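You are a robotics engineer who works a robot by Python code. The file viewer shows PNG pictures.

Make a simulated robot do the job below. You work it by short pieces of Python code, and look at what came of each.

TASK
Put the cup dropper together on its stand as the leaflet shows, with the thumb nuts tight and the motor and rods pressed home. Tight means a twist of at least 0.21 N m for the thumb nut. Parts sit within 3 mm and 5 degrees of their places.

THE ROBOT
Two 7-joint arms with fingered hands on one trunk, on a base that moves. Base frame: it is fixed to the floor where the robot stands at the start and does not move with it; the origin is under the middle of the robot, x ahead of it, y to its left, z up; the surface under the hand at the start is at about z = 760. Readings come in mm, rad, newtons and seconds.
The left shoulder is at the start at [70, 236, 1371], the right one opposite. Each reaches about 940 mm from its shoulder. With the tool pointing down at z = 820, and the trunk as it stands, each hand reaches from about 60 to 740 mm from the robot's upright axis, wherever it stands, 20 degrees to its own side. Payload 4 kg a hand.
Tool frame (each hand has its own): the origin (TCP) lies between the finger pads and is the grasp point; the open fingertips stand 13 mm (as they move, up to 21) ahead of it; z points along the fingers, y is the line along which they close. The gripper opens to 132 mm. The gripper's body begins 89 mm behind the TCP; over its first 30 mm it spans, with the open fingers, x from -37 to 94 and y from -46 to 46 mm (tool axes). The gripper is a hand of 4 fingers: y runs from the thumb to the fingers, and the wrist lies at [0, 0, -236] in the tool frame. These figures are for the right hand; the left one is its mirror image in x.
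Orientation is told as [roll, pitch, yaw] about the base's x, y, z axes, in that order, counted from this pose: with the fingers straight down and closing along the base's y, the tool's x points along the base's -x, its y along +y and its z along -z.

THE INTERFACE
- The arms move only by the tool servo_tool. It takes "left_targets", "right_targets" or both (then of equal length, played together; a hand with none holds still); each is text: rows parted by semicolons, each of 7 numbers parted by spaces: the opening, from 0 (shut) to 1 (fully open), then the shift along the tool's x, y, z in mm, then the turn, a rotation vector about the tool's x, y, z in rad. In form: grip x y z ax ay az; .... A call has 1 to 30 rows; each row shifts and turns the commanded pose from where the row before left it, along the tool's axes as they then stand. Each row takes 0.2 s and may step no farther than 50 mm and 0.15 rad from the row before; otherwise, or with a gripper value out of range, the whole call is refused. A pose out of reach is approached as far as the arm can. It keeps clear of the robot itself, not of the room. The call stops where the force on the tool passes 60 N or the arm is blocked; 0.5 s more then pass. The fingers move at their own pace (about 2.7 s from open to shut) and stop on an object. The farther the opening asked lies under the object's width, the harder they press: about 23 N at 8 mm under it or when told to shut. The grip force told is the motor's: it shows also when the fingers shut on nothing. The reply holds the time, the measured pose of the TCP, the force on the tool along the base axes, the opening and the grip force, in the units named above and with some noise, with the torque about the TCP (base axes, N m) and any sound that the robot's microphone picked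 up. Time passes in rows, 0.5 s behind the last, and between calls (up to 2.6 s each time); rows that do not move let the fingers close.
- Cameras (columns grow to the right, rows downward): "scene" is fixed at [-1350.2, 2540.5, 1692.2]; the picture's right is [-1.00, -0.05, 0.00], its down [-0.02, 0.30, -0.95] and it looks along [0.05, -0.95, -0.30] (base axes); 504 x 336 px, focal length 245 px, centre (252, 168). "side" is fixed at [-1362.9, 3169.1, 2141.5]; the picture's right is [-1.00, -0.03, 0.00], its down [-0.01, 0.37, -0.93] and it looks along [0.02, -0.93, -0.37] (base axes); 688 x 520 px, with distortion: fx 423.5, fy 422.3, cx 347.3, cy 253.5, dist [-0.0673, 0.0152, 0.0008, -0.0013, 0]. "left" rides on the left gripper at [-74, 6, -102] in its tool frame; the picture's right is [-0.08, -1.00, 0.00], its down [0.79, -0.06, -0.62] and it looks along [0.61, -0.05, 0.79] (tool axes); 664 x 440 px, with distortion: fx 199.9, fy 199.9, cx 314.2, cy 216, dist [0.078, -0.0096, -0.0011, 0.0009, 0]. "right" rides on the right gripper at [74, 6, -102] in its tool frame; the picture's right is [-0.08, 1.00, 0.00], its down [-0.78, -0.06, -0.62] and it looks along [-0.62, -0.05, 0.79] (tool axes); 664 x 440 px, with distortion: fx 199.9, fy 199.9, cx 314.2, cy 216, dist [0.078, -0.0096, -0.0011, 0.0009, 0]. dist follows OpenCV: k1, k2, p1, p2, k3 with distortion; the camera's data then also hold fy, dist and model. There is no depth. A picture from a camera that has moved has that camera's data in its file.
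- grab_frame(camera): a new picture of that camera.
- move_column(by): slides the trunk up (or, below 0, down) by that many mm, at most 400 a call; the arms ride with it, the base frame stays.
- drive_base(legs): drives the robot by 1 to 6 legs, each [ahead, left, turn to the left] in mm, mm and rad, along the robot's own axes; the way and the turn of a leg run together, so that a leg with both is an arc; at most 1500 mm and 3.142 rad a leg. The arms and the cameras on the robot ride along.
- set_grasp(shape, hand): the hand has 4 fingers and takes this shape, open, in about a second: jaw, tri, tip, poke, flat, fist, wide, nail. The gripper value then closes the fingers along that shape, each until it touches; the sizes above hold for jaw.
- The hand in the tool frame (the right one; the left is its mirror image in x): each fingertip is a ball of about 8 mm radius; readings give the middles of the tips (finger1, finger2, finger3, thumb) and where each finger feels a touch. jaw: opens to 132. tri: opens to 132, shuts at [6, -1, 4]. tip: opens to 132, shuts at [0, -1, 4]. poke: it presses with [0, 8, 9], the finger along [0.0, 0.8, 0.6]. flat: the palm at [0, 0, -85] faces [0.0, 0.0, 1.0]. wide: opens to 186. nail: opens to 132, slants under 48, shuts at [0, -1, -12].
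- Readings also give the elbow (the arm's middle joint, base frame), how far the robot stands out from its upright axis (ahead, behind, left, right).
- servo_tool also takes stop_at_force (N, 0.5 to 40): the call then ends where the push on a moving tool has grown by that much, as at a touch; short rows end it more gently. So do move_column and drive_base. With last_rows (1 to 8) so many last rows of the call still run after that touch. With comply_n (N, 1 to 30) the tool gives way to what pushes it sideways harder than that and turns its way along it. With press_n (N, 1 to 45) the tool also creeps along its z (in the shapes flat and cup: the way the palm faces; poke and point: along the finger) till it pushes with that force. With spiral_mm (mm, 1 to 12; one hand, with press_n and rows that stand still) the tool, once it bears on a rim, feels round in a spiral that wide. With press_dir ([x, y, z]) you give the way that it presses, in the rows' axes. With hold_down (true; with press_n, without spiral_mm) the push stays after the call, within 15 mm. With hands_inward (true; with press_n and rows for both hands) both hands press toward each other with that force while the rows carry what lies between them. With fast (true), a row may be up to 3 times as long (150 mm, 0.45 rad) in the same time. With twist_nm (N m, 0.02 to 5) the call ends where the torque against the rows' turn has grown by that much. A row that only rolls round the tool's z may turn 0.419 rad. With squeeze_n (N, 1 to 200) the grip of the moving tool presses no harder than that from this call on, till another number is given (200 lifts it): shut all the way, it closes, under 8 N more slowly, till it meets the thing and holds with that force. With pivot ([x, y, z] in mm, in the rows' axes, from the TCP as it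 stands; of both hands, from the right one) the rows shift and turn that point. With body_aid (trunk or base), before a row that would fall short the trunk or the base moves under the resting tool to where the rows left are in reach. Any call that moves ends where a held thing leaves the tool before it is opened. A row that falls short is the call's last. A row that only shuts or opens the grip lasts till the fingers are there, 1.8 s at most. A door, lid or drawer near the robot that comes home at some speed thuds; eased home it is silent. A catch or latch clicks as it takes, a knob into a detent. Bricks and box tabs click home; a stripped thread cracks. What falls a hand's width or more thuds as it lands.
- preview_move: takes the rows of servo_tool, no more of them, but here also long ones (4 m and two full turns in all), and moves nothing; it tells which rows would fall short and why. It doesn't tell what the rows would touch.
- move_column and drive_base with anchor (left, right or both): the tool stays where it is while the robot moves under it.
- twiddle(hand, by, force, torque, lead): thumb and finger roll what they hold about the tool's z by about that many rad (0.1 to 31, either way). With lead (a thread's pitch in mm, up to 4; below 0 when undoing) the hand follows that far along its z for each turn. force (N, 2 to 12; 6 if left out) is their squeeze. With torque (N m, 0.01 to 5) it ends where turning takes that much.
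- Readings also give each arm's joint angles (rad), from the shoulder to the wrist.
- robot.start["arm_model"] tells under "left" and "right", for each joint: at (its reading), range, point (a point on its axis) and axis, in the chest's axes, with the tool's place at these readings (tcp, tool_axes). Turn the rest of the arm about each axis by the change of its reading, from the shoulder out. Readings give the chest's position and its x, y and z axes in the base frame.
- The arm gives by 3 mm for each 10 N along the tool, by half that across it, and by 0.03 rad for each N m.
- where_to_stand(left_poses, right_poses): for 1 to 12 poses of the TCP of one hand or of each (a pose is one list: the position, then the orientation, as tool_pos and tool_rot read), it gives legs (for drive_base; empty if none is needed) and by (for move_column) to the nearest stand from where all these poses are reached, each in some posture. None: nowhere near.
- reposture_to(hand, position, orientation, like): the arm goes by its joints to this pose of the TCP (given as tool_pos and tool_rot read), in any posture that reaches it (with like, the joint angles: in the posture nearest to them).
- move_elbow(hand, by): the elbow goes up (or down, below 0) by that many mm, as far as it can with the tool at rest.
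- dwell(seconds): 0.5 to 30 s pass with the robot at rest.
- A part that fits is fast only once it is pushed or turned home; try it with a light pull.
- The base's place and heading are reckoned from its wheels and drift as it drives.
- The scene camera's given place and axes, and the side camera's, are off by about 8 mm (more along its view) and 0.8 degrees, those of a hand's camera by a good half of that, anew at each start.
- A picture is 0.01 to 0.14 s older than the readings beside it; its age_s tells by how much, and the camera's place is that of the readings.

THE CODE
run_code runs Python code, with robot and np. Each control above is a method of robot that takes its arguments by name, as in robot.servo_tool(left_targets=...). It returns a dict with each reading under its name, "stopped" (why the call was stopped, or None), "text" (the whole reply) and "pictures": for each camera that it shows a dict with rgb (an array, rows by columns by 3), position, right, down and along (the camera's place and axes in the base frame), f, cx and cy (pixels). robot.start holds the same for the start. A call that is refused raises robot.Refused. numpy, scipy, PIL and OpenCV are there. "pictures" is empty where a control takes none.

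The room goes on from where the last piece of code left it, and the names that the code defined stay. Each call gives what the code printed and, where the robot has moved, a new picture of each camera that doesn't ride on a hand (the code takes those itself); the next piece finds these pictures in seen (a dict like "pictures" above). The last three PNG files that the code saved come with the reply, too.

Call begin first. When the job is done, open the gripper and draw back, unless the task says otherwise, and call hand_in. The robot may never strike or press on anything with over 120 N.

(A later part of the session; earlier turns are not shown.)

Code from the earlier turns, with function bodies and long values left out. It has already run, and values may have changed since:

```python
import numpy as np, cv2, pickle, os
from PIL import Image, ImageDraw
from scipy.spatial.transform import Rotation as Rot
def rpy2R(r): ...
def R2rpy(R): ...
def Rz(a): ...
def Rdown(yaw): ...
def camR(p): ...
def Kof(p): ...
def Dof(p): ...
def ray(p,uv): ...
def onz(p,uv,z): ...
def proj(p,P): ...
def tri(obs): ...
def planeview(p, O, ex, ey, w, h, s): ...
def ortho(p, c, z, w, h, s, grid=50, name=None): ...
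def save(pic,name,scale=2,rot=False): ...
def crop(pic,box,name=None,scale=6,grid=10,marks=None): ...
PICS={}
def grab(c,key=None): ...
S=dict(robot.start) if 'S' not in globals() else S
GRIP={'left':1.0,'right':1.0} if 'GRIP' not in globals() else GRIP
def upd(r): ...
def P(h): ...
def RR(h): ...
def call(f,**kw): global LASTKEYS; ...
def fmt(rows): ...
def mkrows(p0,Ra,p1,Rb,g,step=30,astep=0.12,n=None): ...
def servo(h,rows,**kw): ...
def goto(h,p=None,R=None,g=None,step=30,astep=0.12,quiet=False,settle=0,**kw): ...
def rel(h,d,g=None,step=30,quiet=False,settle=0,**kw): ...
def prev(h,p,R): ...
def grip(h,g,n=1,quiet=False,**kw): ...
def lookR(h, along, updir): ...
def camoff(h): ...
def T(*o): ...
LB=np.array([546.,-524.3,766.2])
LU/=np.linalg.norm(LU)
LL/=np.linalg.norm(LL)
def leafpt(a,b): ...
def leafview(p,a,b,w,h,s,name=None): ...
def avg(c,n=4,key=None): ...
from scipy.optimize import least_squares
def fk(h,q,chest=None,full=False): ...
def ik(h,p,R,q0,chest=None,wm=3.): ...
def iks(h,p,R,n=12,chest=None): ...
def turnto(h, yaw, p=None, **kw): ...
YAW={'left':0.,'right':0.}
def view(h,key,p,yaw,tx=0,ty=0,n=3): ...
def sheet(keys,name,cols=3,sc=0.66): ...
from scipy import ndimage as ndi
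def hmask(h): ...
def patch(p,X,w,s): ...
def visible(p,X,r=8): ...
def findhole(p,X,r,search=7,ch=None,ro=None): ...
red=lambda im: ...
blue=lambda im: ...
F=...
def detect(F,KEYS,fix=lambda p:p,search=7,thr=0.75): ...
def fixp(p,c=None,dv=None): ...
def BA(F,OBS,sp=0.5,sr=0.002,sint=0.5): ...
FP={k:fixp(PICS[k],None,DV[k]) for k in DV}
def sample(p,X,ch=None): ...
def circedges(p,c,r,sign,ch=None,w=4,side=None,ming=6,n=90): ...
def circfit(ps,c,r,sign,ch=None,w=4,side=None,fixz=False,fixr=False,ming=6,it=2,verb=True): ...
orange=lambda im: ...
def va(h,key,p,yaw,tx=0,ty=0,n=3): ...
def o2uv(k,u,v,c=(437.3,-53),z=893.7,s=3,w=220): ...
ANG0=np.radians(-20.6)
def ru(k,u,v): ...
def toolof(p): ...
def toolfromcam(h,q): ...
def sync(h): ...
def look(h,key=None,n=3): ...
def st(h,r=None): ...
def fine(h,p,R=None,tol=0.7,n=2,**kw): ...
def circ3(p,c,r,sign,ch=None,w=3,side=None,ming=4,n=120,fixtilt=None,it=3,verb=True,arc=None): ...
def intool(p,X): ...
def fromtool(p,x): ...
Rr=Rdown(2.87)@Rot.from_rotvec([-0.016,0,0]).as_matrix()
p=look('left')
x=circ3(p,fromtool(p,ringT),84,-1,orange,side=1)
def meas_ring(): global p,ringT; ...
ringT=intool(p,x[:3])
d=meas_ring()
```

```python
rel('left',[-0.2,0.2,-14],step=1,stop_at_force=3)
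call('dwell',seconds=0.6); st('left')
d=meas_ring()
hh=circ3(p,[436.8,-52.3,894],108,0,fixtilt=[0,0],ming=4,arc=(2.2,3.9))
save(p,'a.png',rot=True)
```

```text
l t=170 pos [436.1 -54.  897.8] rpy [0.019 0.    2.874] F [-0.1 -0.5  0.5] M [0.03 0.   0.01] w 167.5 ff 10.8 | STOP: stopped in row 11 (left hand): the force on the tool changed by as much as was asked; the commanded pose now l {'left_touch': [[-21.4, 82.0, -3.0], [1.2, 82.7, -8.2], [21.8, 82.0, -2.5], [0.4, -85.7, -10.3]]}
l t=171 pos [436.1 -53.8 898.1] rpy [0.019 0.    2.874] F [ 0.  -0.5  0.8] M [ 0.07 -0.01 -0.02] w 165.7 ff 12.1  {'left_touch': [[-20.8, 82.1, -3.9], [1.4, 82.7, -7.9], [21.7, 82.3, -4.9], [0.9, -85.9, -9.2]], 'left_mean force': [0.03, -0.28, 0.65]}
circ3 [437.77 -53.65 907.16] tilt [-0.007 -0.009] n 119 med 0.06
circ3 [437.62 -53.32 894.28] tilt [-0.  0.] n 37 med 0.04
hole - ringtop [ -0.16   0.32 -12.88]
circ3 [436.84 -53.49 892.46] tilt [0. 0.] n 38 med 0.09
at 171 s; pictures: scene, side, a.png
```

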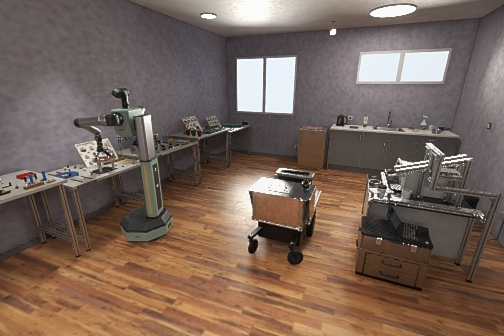

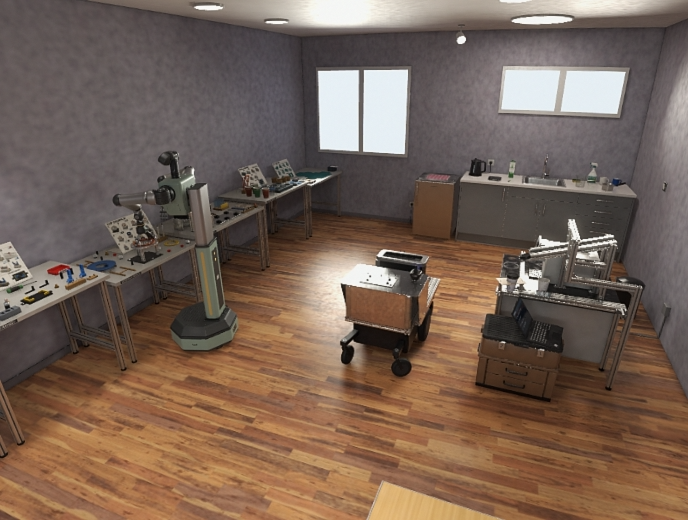

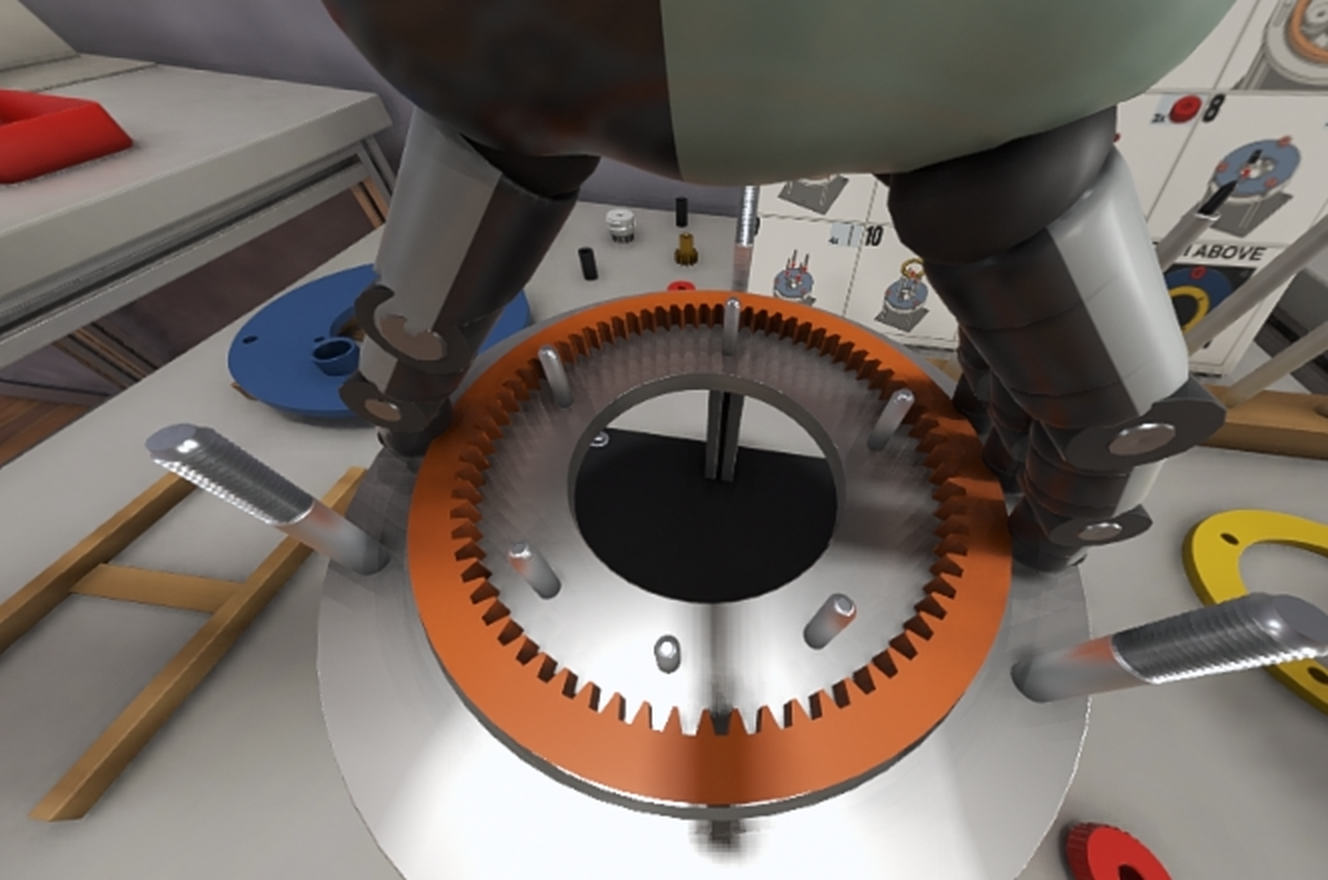

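```python
grip('left',0.95,2); grip('left',1.0,2)
p=look('left')
x=circ3(p,[437.5,-53,902.5],84,-1,orange,side=1,w=5)
hh=circ3(p,[436.8,-52.3,894],46,1,fixtilt=[0,0],side=-1); print(x[:3]-hh[:3])
save(p,'a.png',rot=True)
rel('left',[0,0,80],step=15)
```

```text
l t=172 pos [436.1 -53.9 897.8] rpy [0.02  0.    2.872] F [ 0.1 -0.5  0. ] M [ 0.01  0.03 -0.01] w 175.5 ff 0.1  {'left_mean force': [0.07, -0.21, 0.07]}
l t=173 pos [436.1 -53.9 897.8] rpy [0.02  0.    2.872] F [ 0.1 -0.2  0.4] M [0. 0. 0.] w 185.1 ff 0.2  {'left_mean force': [0.44, 0.1, 0.0]}
circ3 [438.1  -53.94 904.69] tilt [-0.002  0.001] n 119 med 0.06
circ3 [437.68 -53.28 894.27] tilt [-0.  0.] n 37 med 0.03
[ 0.419 -0.667 10.415]
l t=175 pos [435.7 -54.3 979. ] rpy [0.02  0.002 2.872] F [ 0.2 -0.8  0.5] M [0.01 0.01 0.01] w 185.1 ff 0.0
at 175 s; pictures: scene, side, a.png
```

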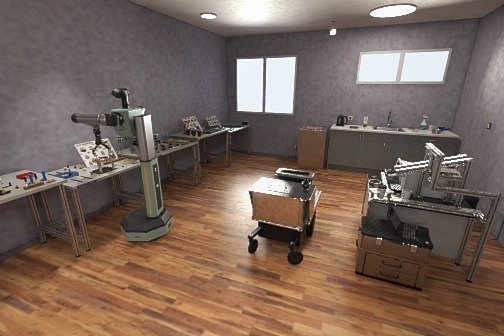

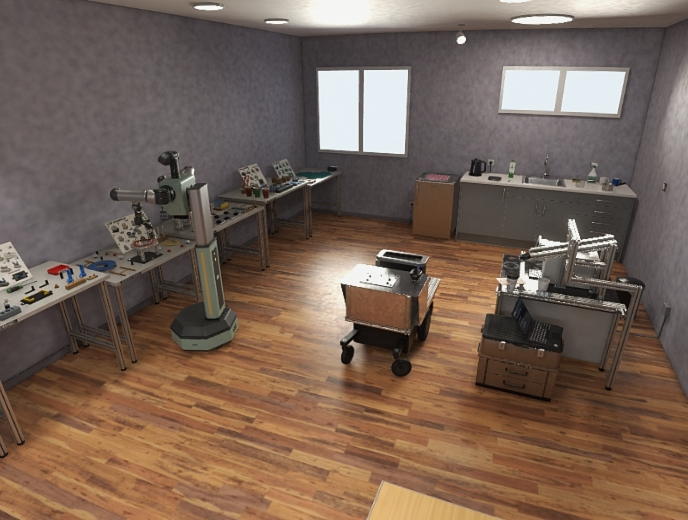

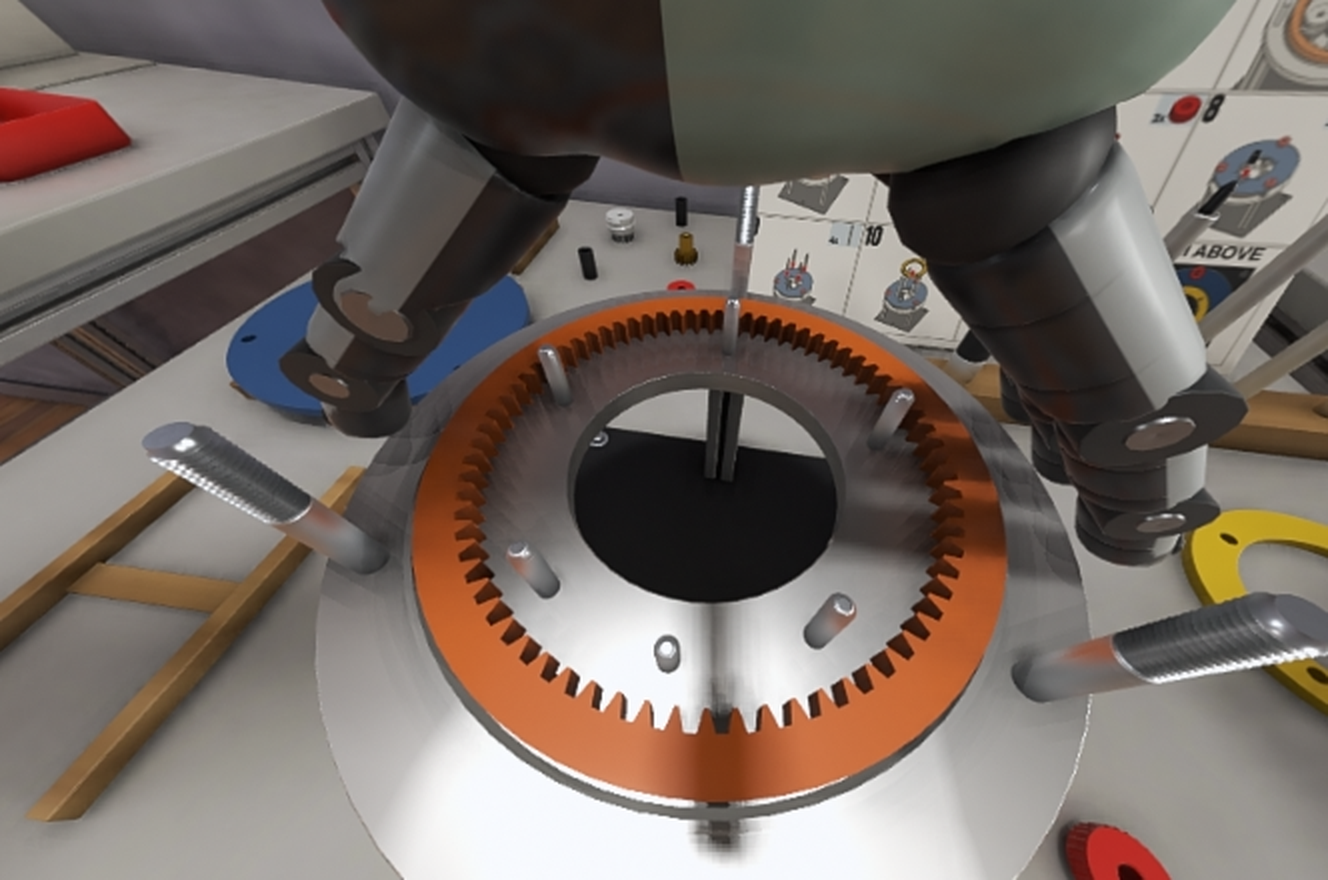

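```python
def unwrap(p,c,r,a0,a1,z0,z1,s=10,name=None,zg=2):
    a=np.linspace(a0,a1,int(abs(a1-a0)*r*s)); z=np.linspace(z1,z0,int((z1-z0)*s))
    A,Z=np.meshgrid(a,z); X=np.stack([c[0]+r*np.cos(A),c[1]+r*np.sin(A),Z],-1)
    uv=proj(p,X.reshape(-1,3)).reshape(A.shape+(2,)).astype(np.float32)
    im=cv2.remap(p['rgb'].astype(np.uint8),uv[...,0],uv[...,1],cv2.INTER_CUBIC).copy()
    for zz in np.arange(np.ceil(z0/zg)*zg,z1,zg):
        v=int((z1-zz)*s); cv2.line(im,(0,v),(10,v),(0,255,0),1); cv2.putText(im,'%d'%zz,(12,v+4),0,.35,(0,255,0),1); cv2.line(im,(im.shape[1]//2,v),(im.shape[1]//2+5,v),(0,255,0),1)
    if name: Image.fromarray(im).save(name)
    return im
im1=unwrap(p,x[:2],70.2,-0.9,0.3,885,912,12)
GRIP['left']=1.0
goto('left',[490,140,990],Rdown(2.0),quiet=True)
call('set_grasp',shape='jaw',hand='left')
goto('left',[480,100,905],Rdown(1.3),quiet=True,settle=2); YAW['left']=1.3
p=look('left','rs'); 
x=circ3(p,[437.5,-53,904],84,-1,orange,side=1,fixtilt=[0,0])
hh=circ3(p,[436.8,-52.3,894],46,0,fixtilt=[0,0])
im2=unwrap(p,x[:2],84,0.7,1.7,885,912,12)
w=min(im1.shape[1],im2.shape[1]); Image.fromarray(np.vstack([im1[:,:w],im2[:,:w]])).save('a.png')
Image.fromarray(crop(p,(220,250,400,360),scale=7,grid=0)[::-1,::-1]).save('b.png')
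```

```text
circ3 [437.41 -52.95 903.7 ] tilt [-0. -0.] n 54 med 0.13
circ3 [436.58 -52.88 893.27] tilt [-0.  0.] n 108 med 0.19
at 179 s; pictures: scene, side, a.png, b.png
```

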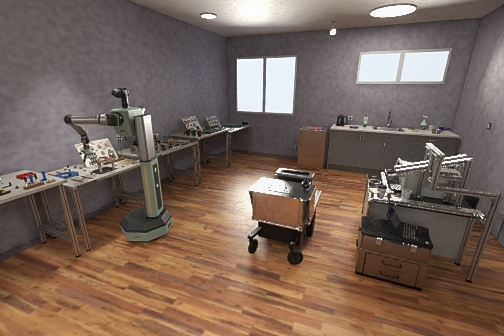

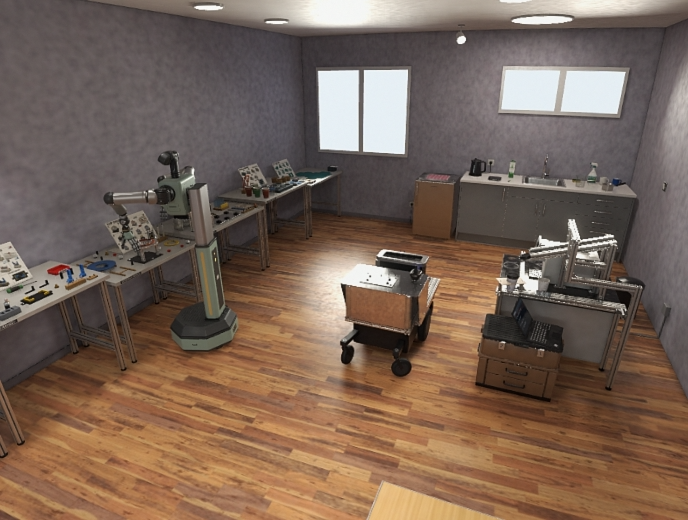

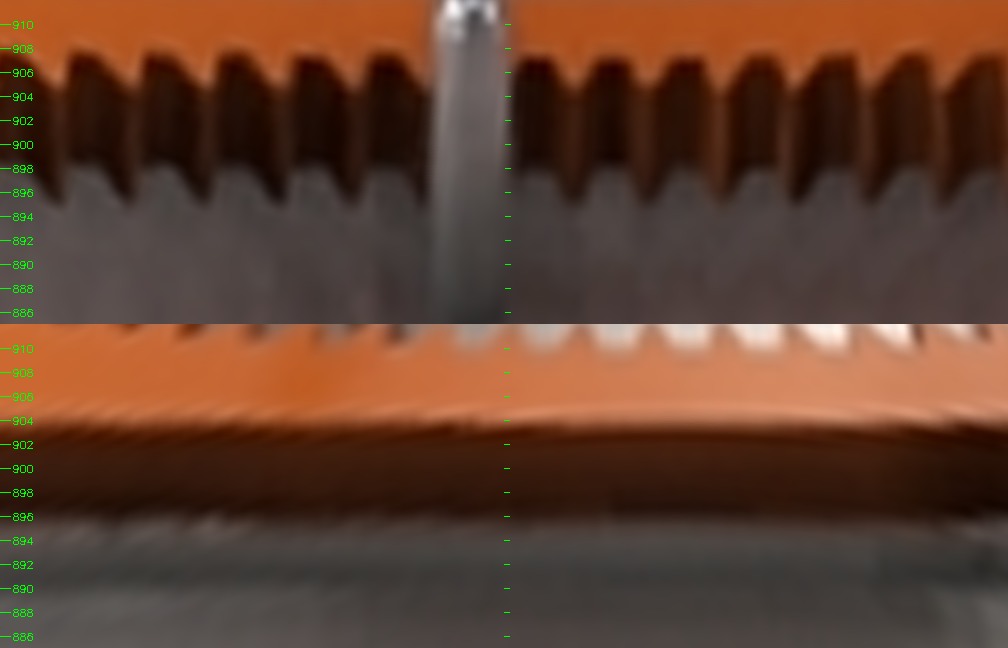

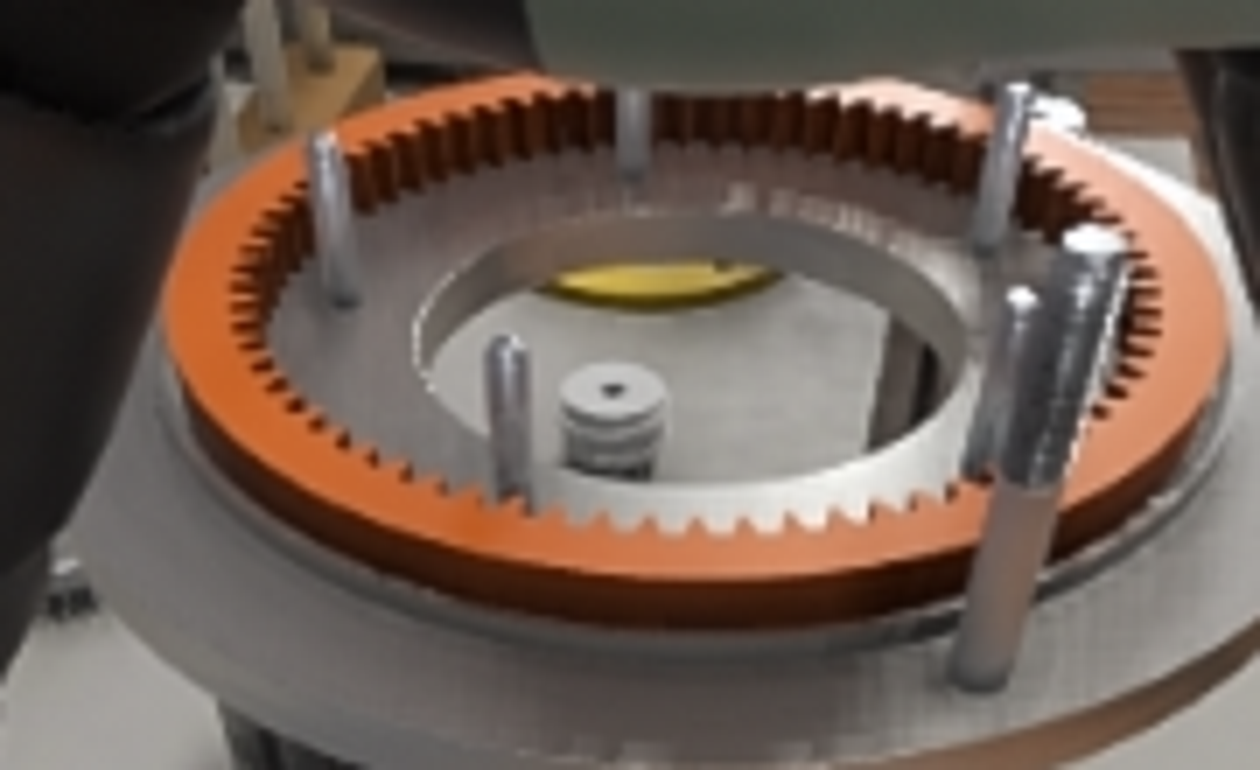

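```python
goto('left',[600,70,930],Rdown(1.6),quiet=True); YAW['left']=1.6
c4=np.array(F['c4'][0])
goto('left',[c4[0]-10,c4[1]+35,815],Rdown(1.9),settle=2); YAW['left']=1.9
p1=look('left','k1',4)
goto('left',[c4[0]-30,c4[1]+15,815],Rdown(2.75),settle=2); YAW['left']=2.75
p2=look('left','k2',4)
def zoom(p,X,half=30,scale=10,rot=True,marks=None):
    u=proj(p,X)[0]; im=crop(p,(u[0]-half,u[1]-half,u[0]+half,u[1]+half),scale=scale,grid=0,marks=None if marks is None else proj(p,marks))
    return im[::-1,::-1] if rot else im
Image.fromarray(np.hstack([zoom(q,c4-[0,0,10],32) for q in (p1,p2)])).save('a.png')
save(p2,'b.png',rot=True)
```

```text
l t=182 pos [642.9  16.9 826.7] rpy [-0.001  0.003  1.872] F [ 0.5 -0.1 -0.4] M [ 0.   -0.03  0.03] w 131.9 ff 0.1  {'left hand out of reach, approached as far as the arm can': 'row 5 (row 5: joint 3 at its end (1 is at the shoulder); short by 15.0 mm and 0.035 rad)'}
l t=185 pos [623.6 -11.7 815.1] rpy [0.002 0.007 2.753] F [-0.3  0.6  0.3] M [ 0.01 -0.01  0.03] w 131.9 ff 0.0  {'left_mean force': [-0.42, -0.66, -0.13]}
at 185 s; pictures: scene, side, a.png, b.png
```

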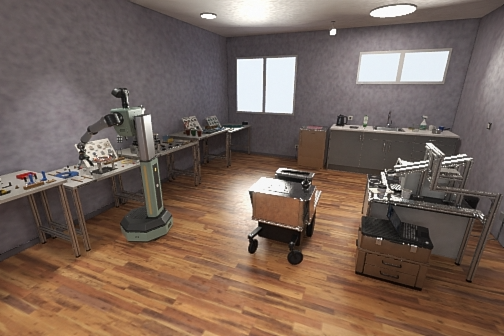

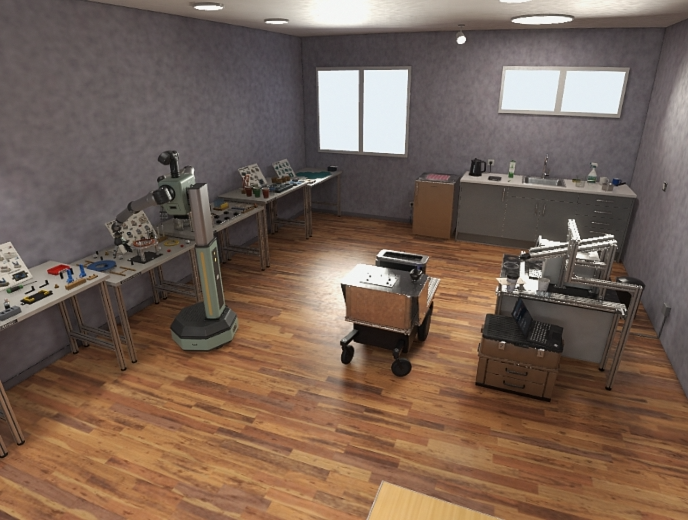

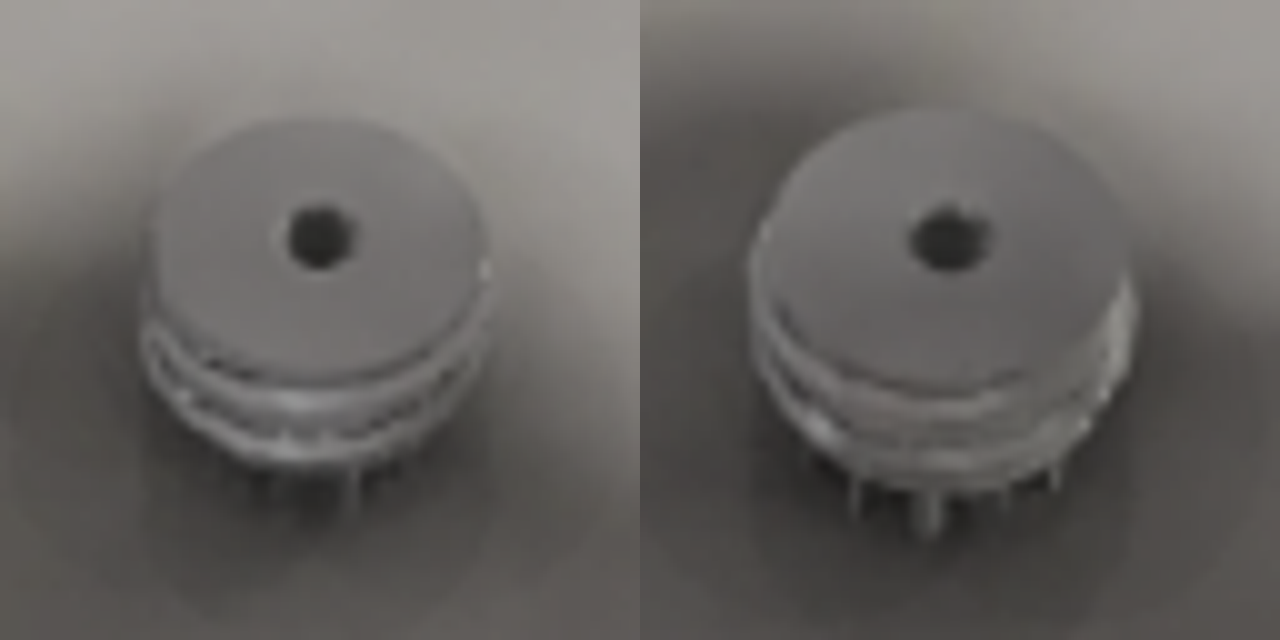

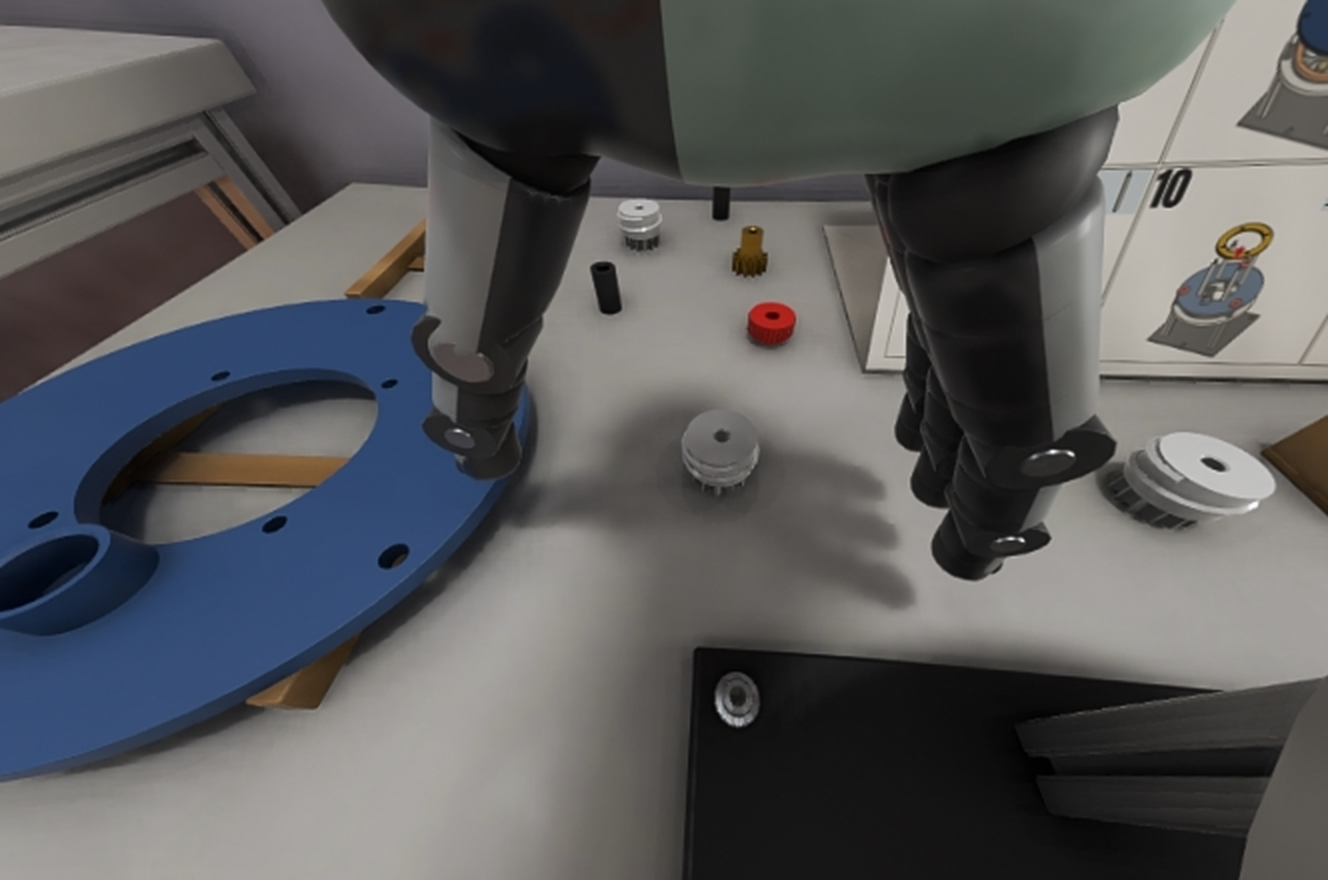

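```python
rel('left',[25,10,0],quiet=True); rel('left',[0,0,100])
def ptool(p,u,v,xp):
    tp,Rt=p['tool']; d=Rt.T@ray(p,((1327.5-u)/2-.25,(879.5-v)/2-.25))[0]; o=Rt.T@(p['position']-tp)
    return o+d*(xp-o[0])/d[0]
q=FP['t0']; q['tool']=toolfromcam('left',PICS['t0'])
for n,u,v,xp in [('f DIP',795,468,-9),('f PIP',883,398,-10),('t IP',635,453,-9),('t MP',530,385,-11),('spare DIP',1150,527,-32),('spare PIP',1135,442,-33)]: print(n,ptool(q,u,v,xp))
for n,u,v,xp in [('open t IP',457,437,-9),('open t MP',460,360,-11),('open DIP',1008,543,-32),('open PIP',1047,462,-33)]: print(n,ptool(p2,u,v,xp))
# cam size
for q in (p1,p2):
    Y,qq,im=findhole(q,c4,3.1,5); print(Y,qq)
    print(circfit([q],Y,16,0,w=2.5,fixz=True,ming=2,side=1))
Image.fromarray(np.hstack([unwrap(q,findhole(q,c4,3.1,5)[0],rr,a0-1.2,a0+1.2,755,792,14) for q,a0,rr in [(p2,2.75,14),(p2,2.75,17)]])).save('a.png')
print('neighbours'); 
print(tri([(FP['l1'],(300/2,322/2)),(FP['cl4'],((490-438)/.66,(424-290)/.66))]))
```

```text
l t=187 pos [621.6 -10.6 916.3] rpy [0.002 0.007 2.751] F [ 0.  -0.3  0.7] M [-0.03  0.02  0.02] w 131.9 ff 0.2  
f DIP [ -9.     25.24  -10.118]
f PIP [-10.     39.219 -40.942]
t IP [ -9.    -22.332 -12.501]
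t MP [-11.    -43.801 -39.801]
spare DIP [-32.     89.122 -29.841]
spare PIP [-33.     66.26  -55.819]
open t IP [ -9.    -74.005 -14.982]
open t MP [-11.    -57.343 -46.219]
open DIP [-32.     70.143 -17.971]
open PIP [-33.     58.088 -49.616]
[654.993 -26.298 786.562] 0.95109326
circle [655.145 -26.43  786.562  16.027] n 51 med res 0.09
[655.145 -26.43  786.562  16.027]
[655.015 -24.729 786.562] 0.95476687
circle [655.389 -24.74  786.562  16.097] n 50 med res 0.13
[655.389 -24.74  786.562  16.097]
neighbours
(array([ 613.584,  273.463, 1050.218]), [array([-2.4,  6.1]), array([-0.1, -9.2])])
at 187 s; pictures: scene, side, a.png
```

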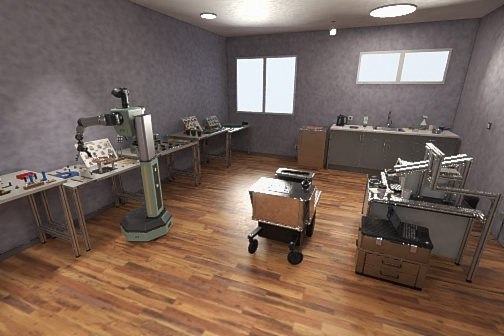

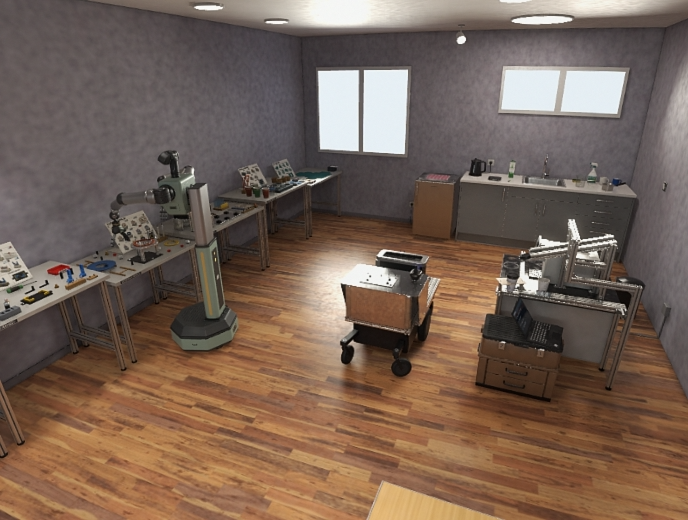

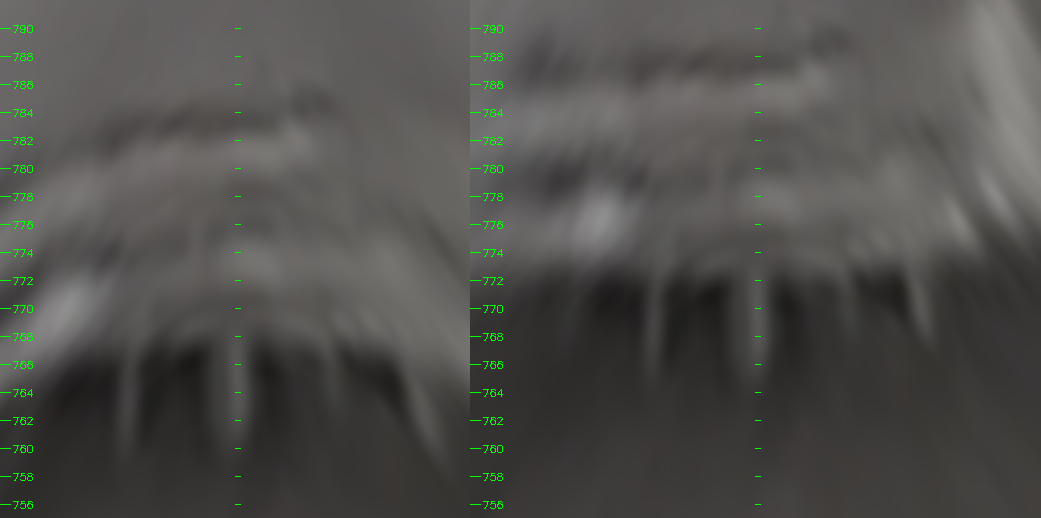

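```python
from scipy.spatial import cKDTree
def cyl(c,r,z0,z1,r0=0,d=4):
    o=[]
    for z in np.linspace(z0,z1,max(2,int((z1-z0)/d)+1)):
        a=np.linspace(0,2*np.pi,max(8,int(2*np.pi*r/d)),endpoint=False); o.append(np.c_[c[0]+r*np.cos(a),c[1]+r*np.sin(a),z+0*a])
    for rr in np.arange(r0,r,d):
        a=np.linspace(0,2*np.pi,max(1,int(2*np.pi*rr/d)),endpoint=False); o.append(np.c_[c[0]+rr*np.cos(a),c[1]+rr*np.sin(a),z1+0*a])
    return np.vstack(o)
def quad(o,a,b,d=6):
    o,a,b=map(np.array,(o,a,b)); U,Vv=np.meshgrid(np.linspace(0,1,int(np.linalg.norm(a)/d)+2),np.linspace(0,1,int(np.linalg.norm(b)/d)+2))
    return o+U.reshape(-1,1)*a+Vv.reshape(-1,1)*b
SC=np.array([437.2,-52.7]); ZP=894.0; ZT=760.5
def pol(r,a,z=0): return np.array([SC[0]+r*np.cos(ANG0+np.radians(a)),SC[1]+r*np.sin(ANG0+np.radians(a)),z])
TF=np.array([np.cos(ANG0),np.sin(ANG0),0]); TL=np.array([-np.sin(ANG0),np.cos(ANG0),0])
OB={}
OB['plate']=cyl(SC,108,ZP-10,ZP,46); OB['ring']=cyl(SC,84,ZP,ZP+10,70)
for i in range(3): OB['stud%d'%i]=cyl(pol(97,120*i),4,ZP,948); OB['leg%d'%i]=cyl(pol(88,120*i),14,ZT,ZP-10)
for i in range(5): OB['pin%d'%i]=cyl(pol(60,72*i),3,ZP,920)
OB['pins']=cyl(pol(60,180),3,ZP,908)
LB2=LB+np.array([-1,-2,2])
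OB['leaflet']=np.vstack([quad(LB2,LL*425,LU*300),quad(LB2+LL*425,TF*180,LU*1),quad(LB2+TF*140,LL*425,[0,0,260])])
for k in ['c1','c2','c3','c4','c5']: OB[k]=cyl(F[k][0],18,ZT,786.5)
for k in ['n1','n2','n3']: OB[k]=cyl(F[k][0],15,ZT,774.5)
SP={'s1':[493.5,93.7],'s2':[810,3],'s3':[920,-119]}
for k in SP: OB[k]=cyl(SP[k],8,ZT,790)
OB['pinion']=cyl([830,-112],14,ZT,790)
OB['cover']=np.vstack([cyl([716.2,164.2],107,775,783,46),cyl([660,185],15,783,800)])
OB['yellow']=cyl([367.6,-399.3],67,ZT,765.5,46)
OB['motor']=cyl([564,-288],13,ZT,838)
RODS=[np.array([542,-343.])+(np.array([483,-507.])-np.array([542,-343.]))*i/3 for i in range(4)]
for i in range(4): OB['rod%d'%i]=cyl(RODS[i],6,ZT,918)
OB['rack']=quad([555,-255,785],-TL*290,TF*38)
OB['tableL']=quad([470,470,880],TF*600,TL*200,10); OB['tableR']=quad([110,-470,830],TF*600,-TL*200,10)
def seg(a,b,r,n=None):
    a=np.array(a,float); b=np.array(b,float); n=int(np.linalg.norm(b-a)/6)+2
    return np.c_[np.linspace(a,b,n),np.full(n,r)]
def handsph(h,shape,w):
    def fing(x,w):
        t=w/132
        return np.vstack([seg([x,8+w/2,4.5],[x,25+45*t,-10-8*t],9),seg([x,25+45*t,-10-8*t],[x,39+19*t,-41-9*t],12),seg([x,39+19*t,-41-9*t],[x,35,-95],13)])
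    def spare(x): return np.vstack([seg([x,101,-12],[x,89,-30],9),seg([x,89,-30],[x,66,-56],12),seg([x,66,-56],[x,35,-95],13)])
    t=w/132
    o=[seg([0,-10-w/2,4.5],[0,-22-52*t,-13-2*t],10),seg([0,-22-52*t,-13-2*t],[0,-44-13*t,-40-6*t],13),seg([0,-44-13*t,-40-6*t],[0,-35,-95],15),fing(0,w)]
    if shape=='jaw': o+=[fing(23,w),fing(-23,w)]
    elif shape=='tri': o+=[fing(23,w),spare(-23)]
    else: o+=[spare(23),spare(-23)]
    for x in (-18,0,18):
        for y in (-24,0,24): o.append(seg([x,y,-108],[x,y,-140],23))
    o.append(seg([0,0,-140],[0,0,-300],48))
    for y in(-10,6,22): o.append(seg([40,y,-110],[78,y,-106],19))
    o=np.vstack(o)
    if h=='left': o[:,0]*=-1
    return o
_T={}
def clear(h,p,R,shape='tip',w=40,ign=(),top=3):
    sp=handsph(h,shape,w); W=np.array(p)+sp[:,:3]@R.T; out=[]
    for k,pts in OB.items():
        if k in ign: continue
        if k not in _T or _T[k][0] is not pts: _T[k]=(pts,cKDTree(pts))
        d,_=_T[k][1].query(W); out.append((round(float((d-sp[:,3]).min()),1),k))
    return sorted(out)[:top]
def pathclear(h,p0,y0,p1,y1,shape='tip',w=40,ign=(),n=12):
    return min((clear(h,np.array(p0)+(np.array(p1)-np.array(p0))*t,Rdown(y0+(y1-y0)*t),shape,w,ign,1)[0] for t in np.linspace(0,1,n)))
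def yawscan(h,p,ign=(),shape='tip',w=45,up=80,ys=None):
    ys=ys if ys is not None else (np.arange(-0.8,5.0,0.3) if h=='left' else np.arange(-1.6,4.1,0.3))
    for y in ys:
        c=min(clear(h,np.array(p)+[0,0,dz],Rdown(y),shape,w,ign,1)[0] for dz in (0,up/2,up))
        print('%.2f:%s'%(y,c),end='  ')
    print()
yawscan('left',[655,-25,785.5],['c4'])
for i in range(5):
    print('pin',i); yawscan('left',pol(60,72*i,ZP+25),['pin%d'%i,'ring','plate'])
```

```text
-0.80:(5.5, 'cover')  -0.50:(5.6, 'cover')  -0.20:(5.5, 'cover')  0.10:(5.6, 'cover')  0.40:(9.2, 'cover')  0.70:(32.4, 'cover')  1.00:(19.6, 'plate')  1.30:(3.8, 'plate')  1.60:(2.7, 'plate')  1.90:(1.3, 'plate')  2.20:(7.6, 'plate')  2.50:(26.1, 'plate')  2.80:(14.0, 'plate')  3.10:(12.4, 'plate')  3.40:(8.1, 'leaflet')  3.70:(10.5, 'leaflet')  4.00:(14.5, 'n3')  4.30:(14.0, 'n3')  4.60:(21.2, 'n3')  4.90:(37.9, 'cover')  
pin 0
-0.80:(19.2, 'pin4')  -0.50:(26.2, 'pin4')  -0.20:(25.9, 'pin1')  0.10:(19.0, 'pin1')  0.40:(13.4, 'stud0')  0.70:(2.9, 'stud0')  1.00:(-8.2, 'stud0')  1.30:(-11.4, 'stud0')  1.60:(-1.6, 'stud0')  1.90:(9.1, 'stud0')  2.20:(17.8, 'pin4')  2.50:(22.5, 'pin4')  2.80:(30.2, 'pin1')  3.10:(21.4, 'pin1')  3.40:(17.7, 'pin1')  3.70:(9.1, 'stud0')  4.00:(-1.8, 'stud0')  4.30:(-11.3, 'stud0')  4.60:(-5.7, 'stud0')  4.90:(5.3, 'stud0')  
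pin 1
-0.80:(37.7, 'pin2')  -0.50:(35.9, 'pin0')  -0.20:(25.6, 'pin0')  0.10:(18.9, 'pin0')  0.40:(4.3, 'stud1')  0.70:(4.0, 'stud1')  1.00:(2.5, 'stud1')  1.30:(6.5, 'stud1')  1.60:(14.3, 'pins')  1.90:(4.6, 'pin3')  2.20:(12.9, 'pin3')  2.50:(5.4, 'pin4')  2.80:(15.4, 'pin4')  3.10:(7.2, 'pin4')  3.40:(-7.4, 'stud0')  3.70:(6.2, 'stud0')  4.00:(-10.0, 'stud0')  4.30:(14.8, 'stud0')  4.60:(17.8, 'pin2')  4.90:(19.9, 'pin2')  
pin 2
-0.80:(-2.7, 'pins')  -0.50:(-6.8, 'stud1')  -0.20:(-6.1, 'stud1')  0.10:(5.7, 'stud1')  0.40:(18.1, 'stud1')  0.70:(29.9, 'stud1')  1.00:(27.5, 'pin1')  1.30:(19.7, 'pin1')  1.60:(17.8, 'pin1')  1.90:(9.3, 'pins')  2.20:(1.4, 'pins')  2.50:(-3.2, 'stud1')  2.80:(-11.1, 'stud1')  3.10:(-1.5, 'stud1')  3.40:(11.5, 'stud1')  3.70:(5.8, 'pin4')  4.00:(13.6, 'pin0')  4.30:(4.8, 'pin0')  4.60:(17.8, 'pin1')  4.90:(12.7, 'pins')  
pin 3
-0.80:(3.8, 'stud2')  -0.50:(-8.9, 'stud2')  -0.20:(-8.2, 'stud2')  0.10:(-0.6, 'pins')  0.40:(5.8, 'pins')  0.70:(14.4, 'pins')  1.00:(18.0, 'pin4')  1.30:(23.8, 'pin4')  1.60:(33.7, 'pin4')  1.90:(22.9, 'stud2')  2.20:(10.9, 'stud2')  2.50:(-1.8, 'stud2')  2.80:(-9.5, 'stud2')  3.10:(-3.3, 'pins')  3.40:(0.8, 'pins')  3.70:(9.4, 'pins')  4.00:(17.7, 'pin4')  4.30:(10.2, 'pin0')  4.60:(11.3, 'pin0')  4.90:(4.4, 'pin0')  
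pin 4
-0.80:(8.1, 'stud0')  -0.50:(6.6, 'pin1')  -0.20:(5.7, 'pin1')  0.10:(5.4, 'pin2')  0.40:(7.0, 'pin2')  0.70:(15.5, 'pin2')  1.00:(13.1, 'stud2')  1.30:(0.8, 'stud2')  1.60:(10.7, 'stud2')  1.90:(1.0, 'stud2')  2.20:(13.9, 'stud2')  2.50:(22.2, 'pin0')  2.80:(31.4, 'pin0')  3.10:(42.4, 'pin3')  3.40:(31.2, 'pin3')  3.70:(22.1, 'pin3')  4.00:(17.7, 'pin3')  4.30:(18.6, 'stud2')  4.60:(-2.7, 'stud0')  4.90:(1.0, 'stud0')
at 187 s; pictures: none, as the robot has not moved
```

```python
rel('left',[0,0,90],quiet=True)
r=call('move_column',by=-70); print(S['chest position'],S['left_joint angles'])
call('set_grasp',shape='tip',hand='left'); GRIP['left']=48/132
turnto('left',0.7,[650,-15,900],quiet=True)
print(S['left_joint angles'])
goto('left',[655,-25.5,815],Rdown(0.7),settle=2); print(S['left_joint angles'])
p=look('left'); Y,q,im=findhole(p,c4,3.1,5); print(Y,q,P('left'))
save(p,'a.png',rot=True); print(S['left_fingertips'])
```

```text
[4.6, -1.1, 1303.3] [1.672, -0.056, -2.007, 0.984, -1.239, 0.319, 0.684]
[1.623, -0.218, -2.288, 0.721, -1.068, 0.56, -1.372]
l t=196 pos [653.6 -25.  830.1] rpy [-0.005  0.001  0.703] F [-1.1  0.7 -0.2] M [0.02 0.03 0.  ] w 48.4 ff 0.1  {'left hand out of reach, approached as far as the arm can': 'row 3 (row 3: joint 2, 3 at its end (1 is at the shoulder); short by 17.0 mm and 0.0 rad)'}
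[1.429, -0.361, -2.524, 0.419, -0.941, 0.716, -1.347]
[653.355 -24.687 786.562] 0.9279603 [652.678 -23.901 832.31 ]
[[-23.9, 103.5, -11.9], [-0.5, 32.2, 5.4], [23.8, 100.5, -11.3], [0.1, -33.4, 3.3]]
at 197 s; pictures: scene, side, a.png
```

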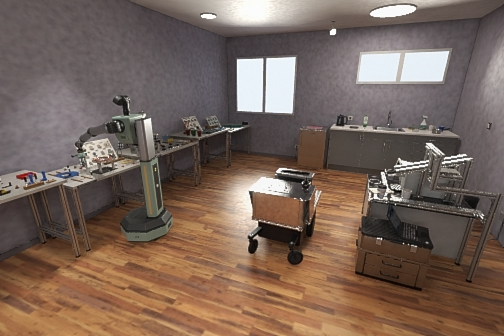

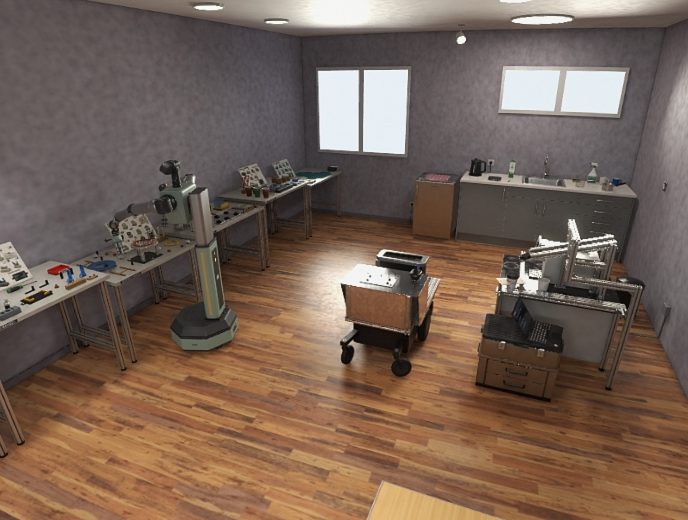

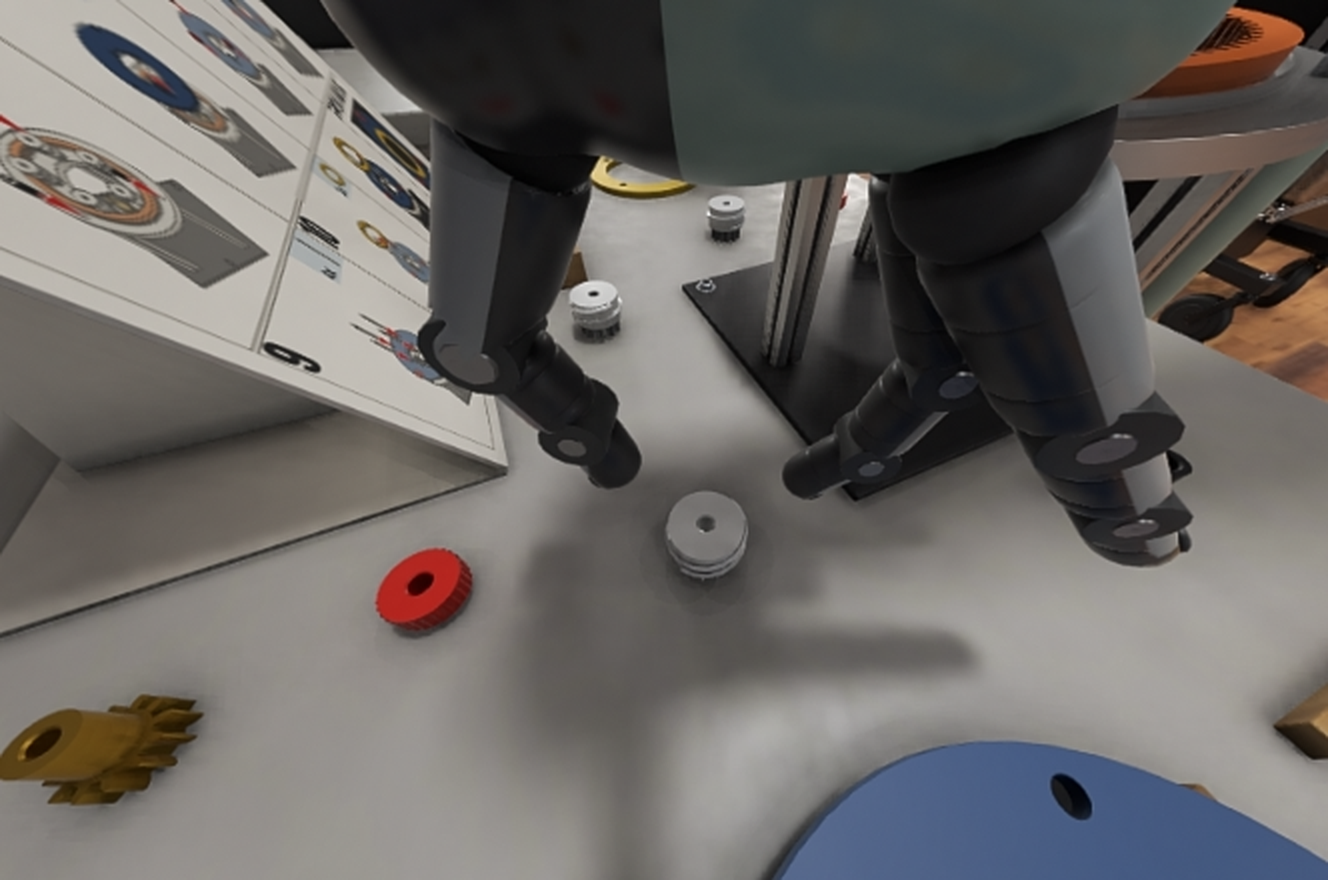

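```python
rel('right',[0,0,40],quiet=True)
r=call('move_column',by=-90,anchor='left'); print(S['chest position'],S['left_joint angles'],S['stopped']); st('right')
fine('left',np.array([654,-25,812]),Rdown(0.7))
p=look('left'); Y,q,im=findhole(p,c4,3.1,5); print(Y,q,intool(p,Y))
d=Y-fromtool(p,[0,-0.8,0]); d[2]=785.5-P('left')[2]; print(d)
rel('left',d,step=5,stop_at_force=4,settle=1)
p=look('left'); Y,q,im=findhole(p,c4,3.1,5); print(Y,q,intool(p,Y))
save(p,'a.png',rot=True); print(S['left_fingertips'])
```

```text
[4.6, -2.6, 1212.6] [1.651, -0.244, -2.278, 0.688, -1.112, 0.595, -1.391] None
r t=200 pos [ 330.7 -328.6  931.1] rpy [ 0.008 -0.007 -0.005] F [ 0.1  0.3 -0.1] M [ 0.   -0.02  0.  ] w 131.9 ff 0.0  
l t=201 pos [653.8 -24.3 812.7] rpy [-0.003  0.002  0.701] F [ 0.5  0.5 -1.1] M [-0.02  0.    0.02] w 48.4 ff 0.0  
[653.708 -25.167 786.562] 0.92131364 [ 0.564 -0.536 26.144]
[ -0.598  -0.264 -27.203]
l t=203 pos [653.7 -25.5 784.8] rpy [-0.002  0.004  0.703] F [ 0.1 -0.2  0.6] M [ 0.01 -0.02  0.  ] w 48.4 ff 0.0  
[654.355 -24.578 786.562] 0.932161 [ 0.095 -1.211 -1.983]
[[-23.9, 103.5, -11.9], [-0.5, 32.2, 5.4], [23.8, 100.5, -11.3], [0.1, -33.4, 3.3]]
at 203 s; pictures: scene, side, a.png
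```

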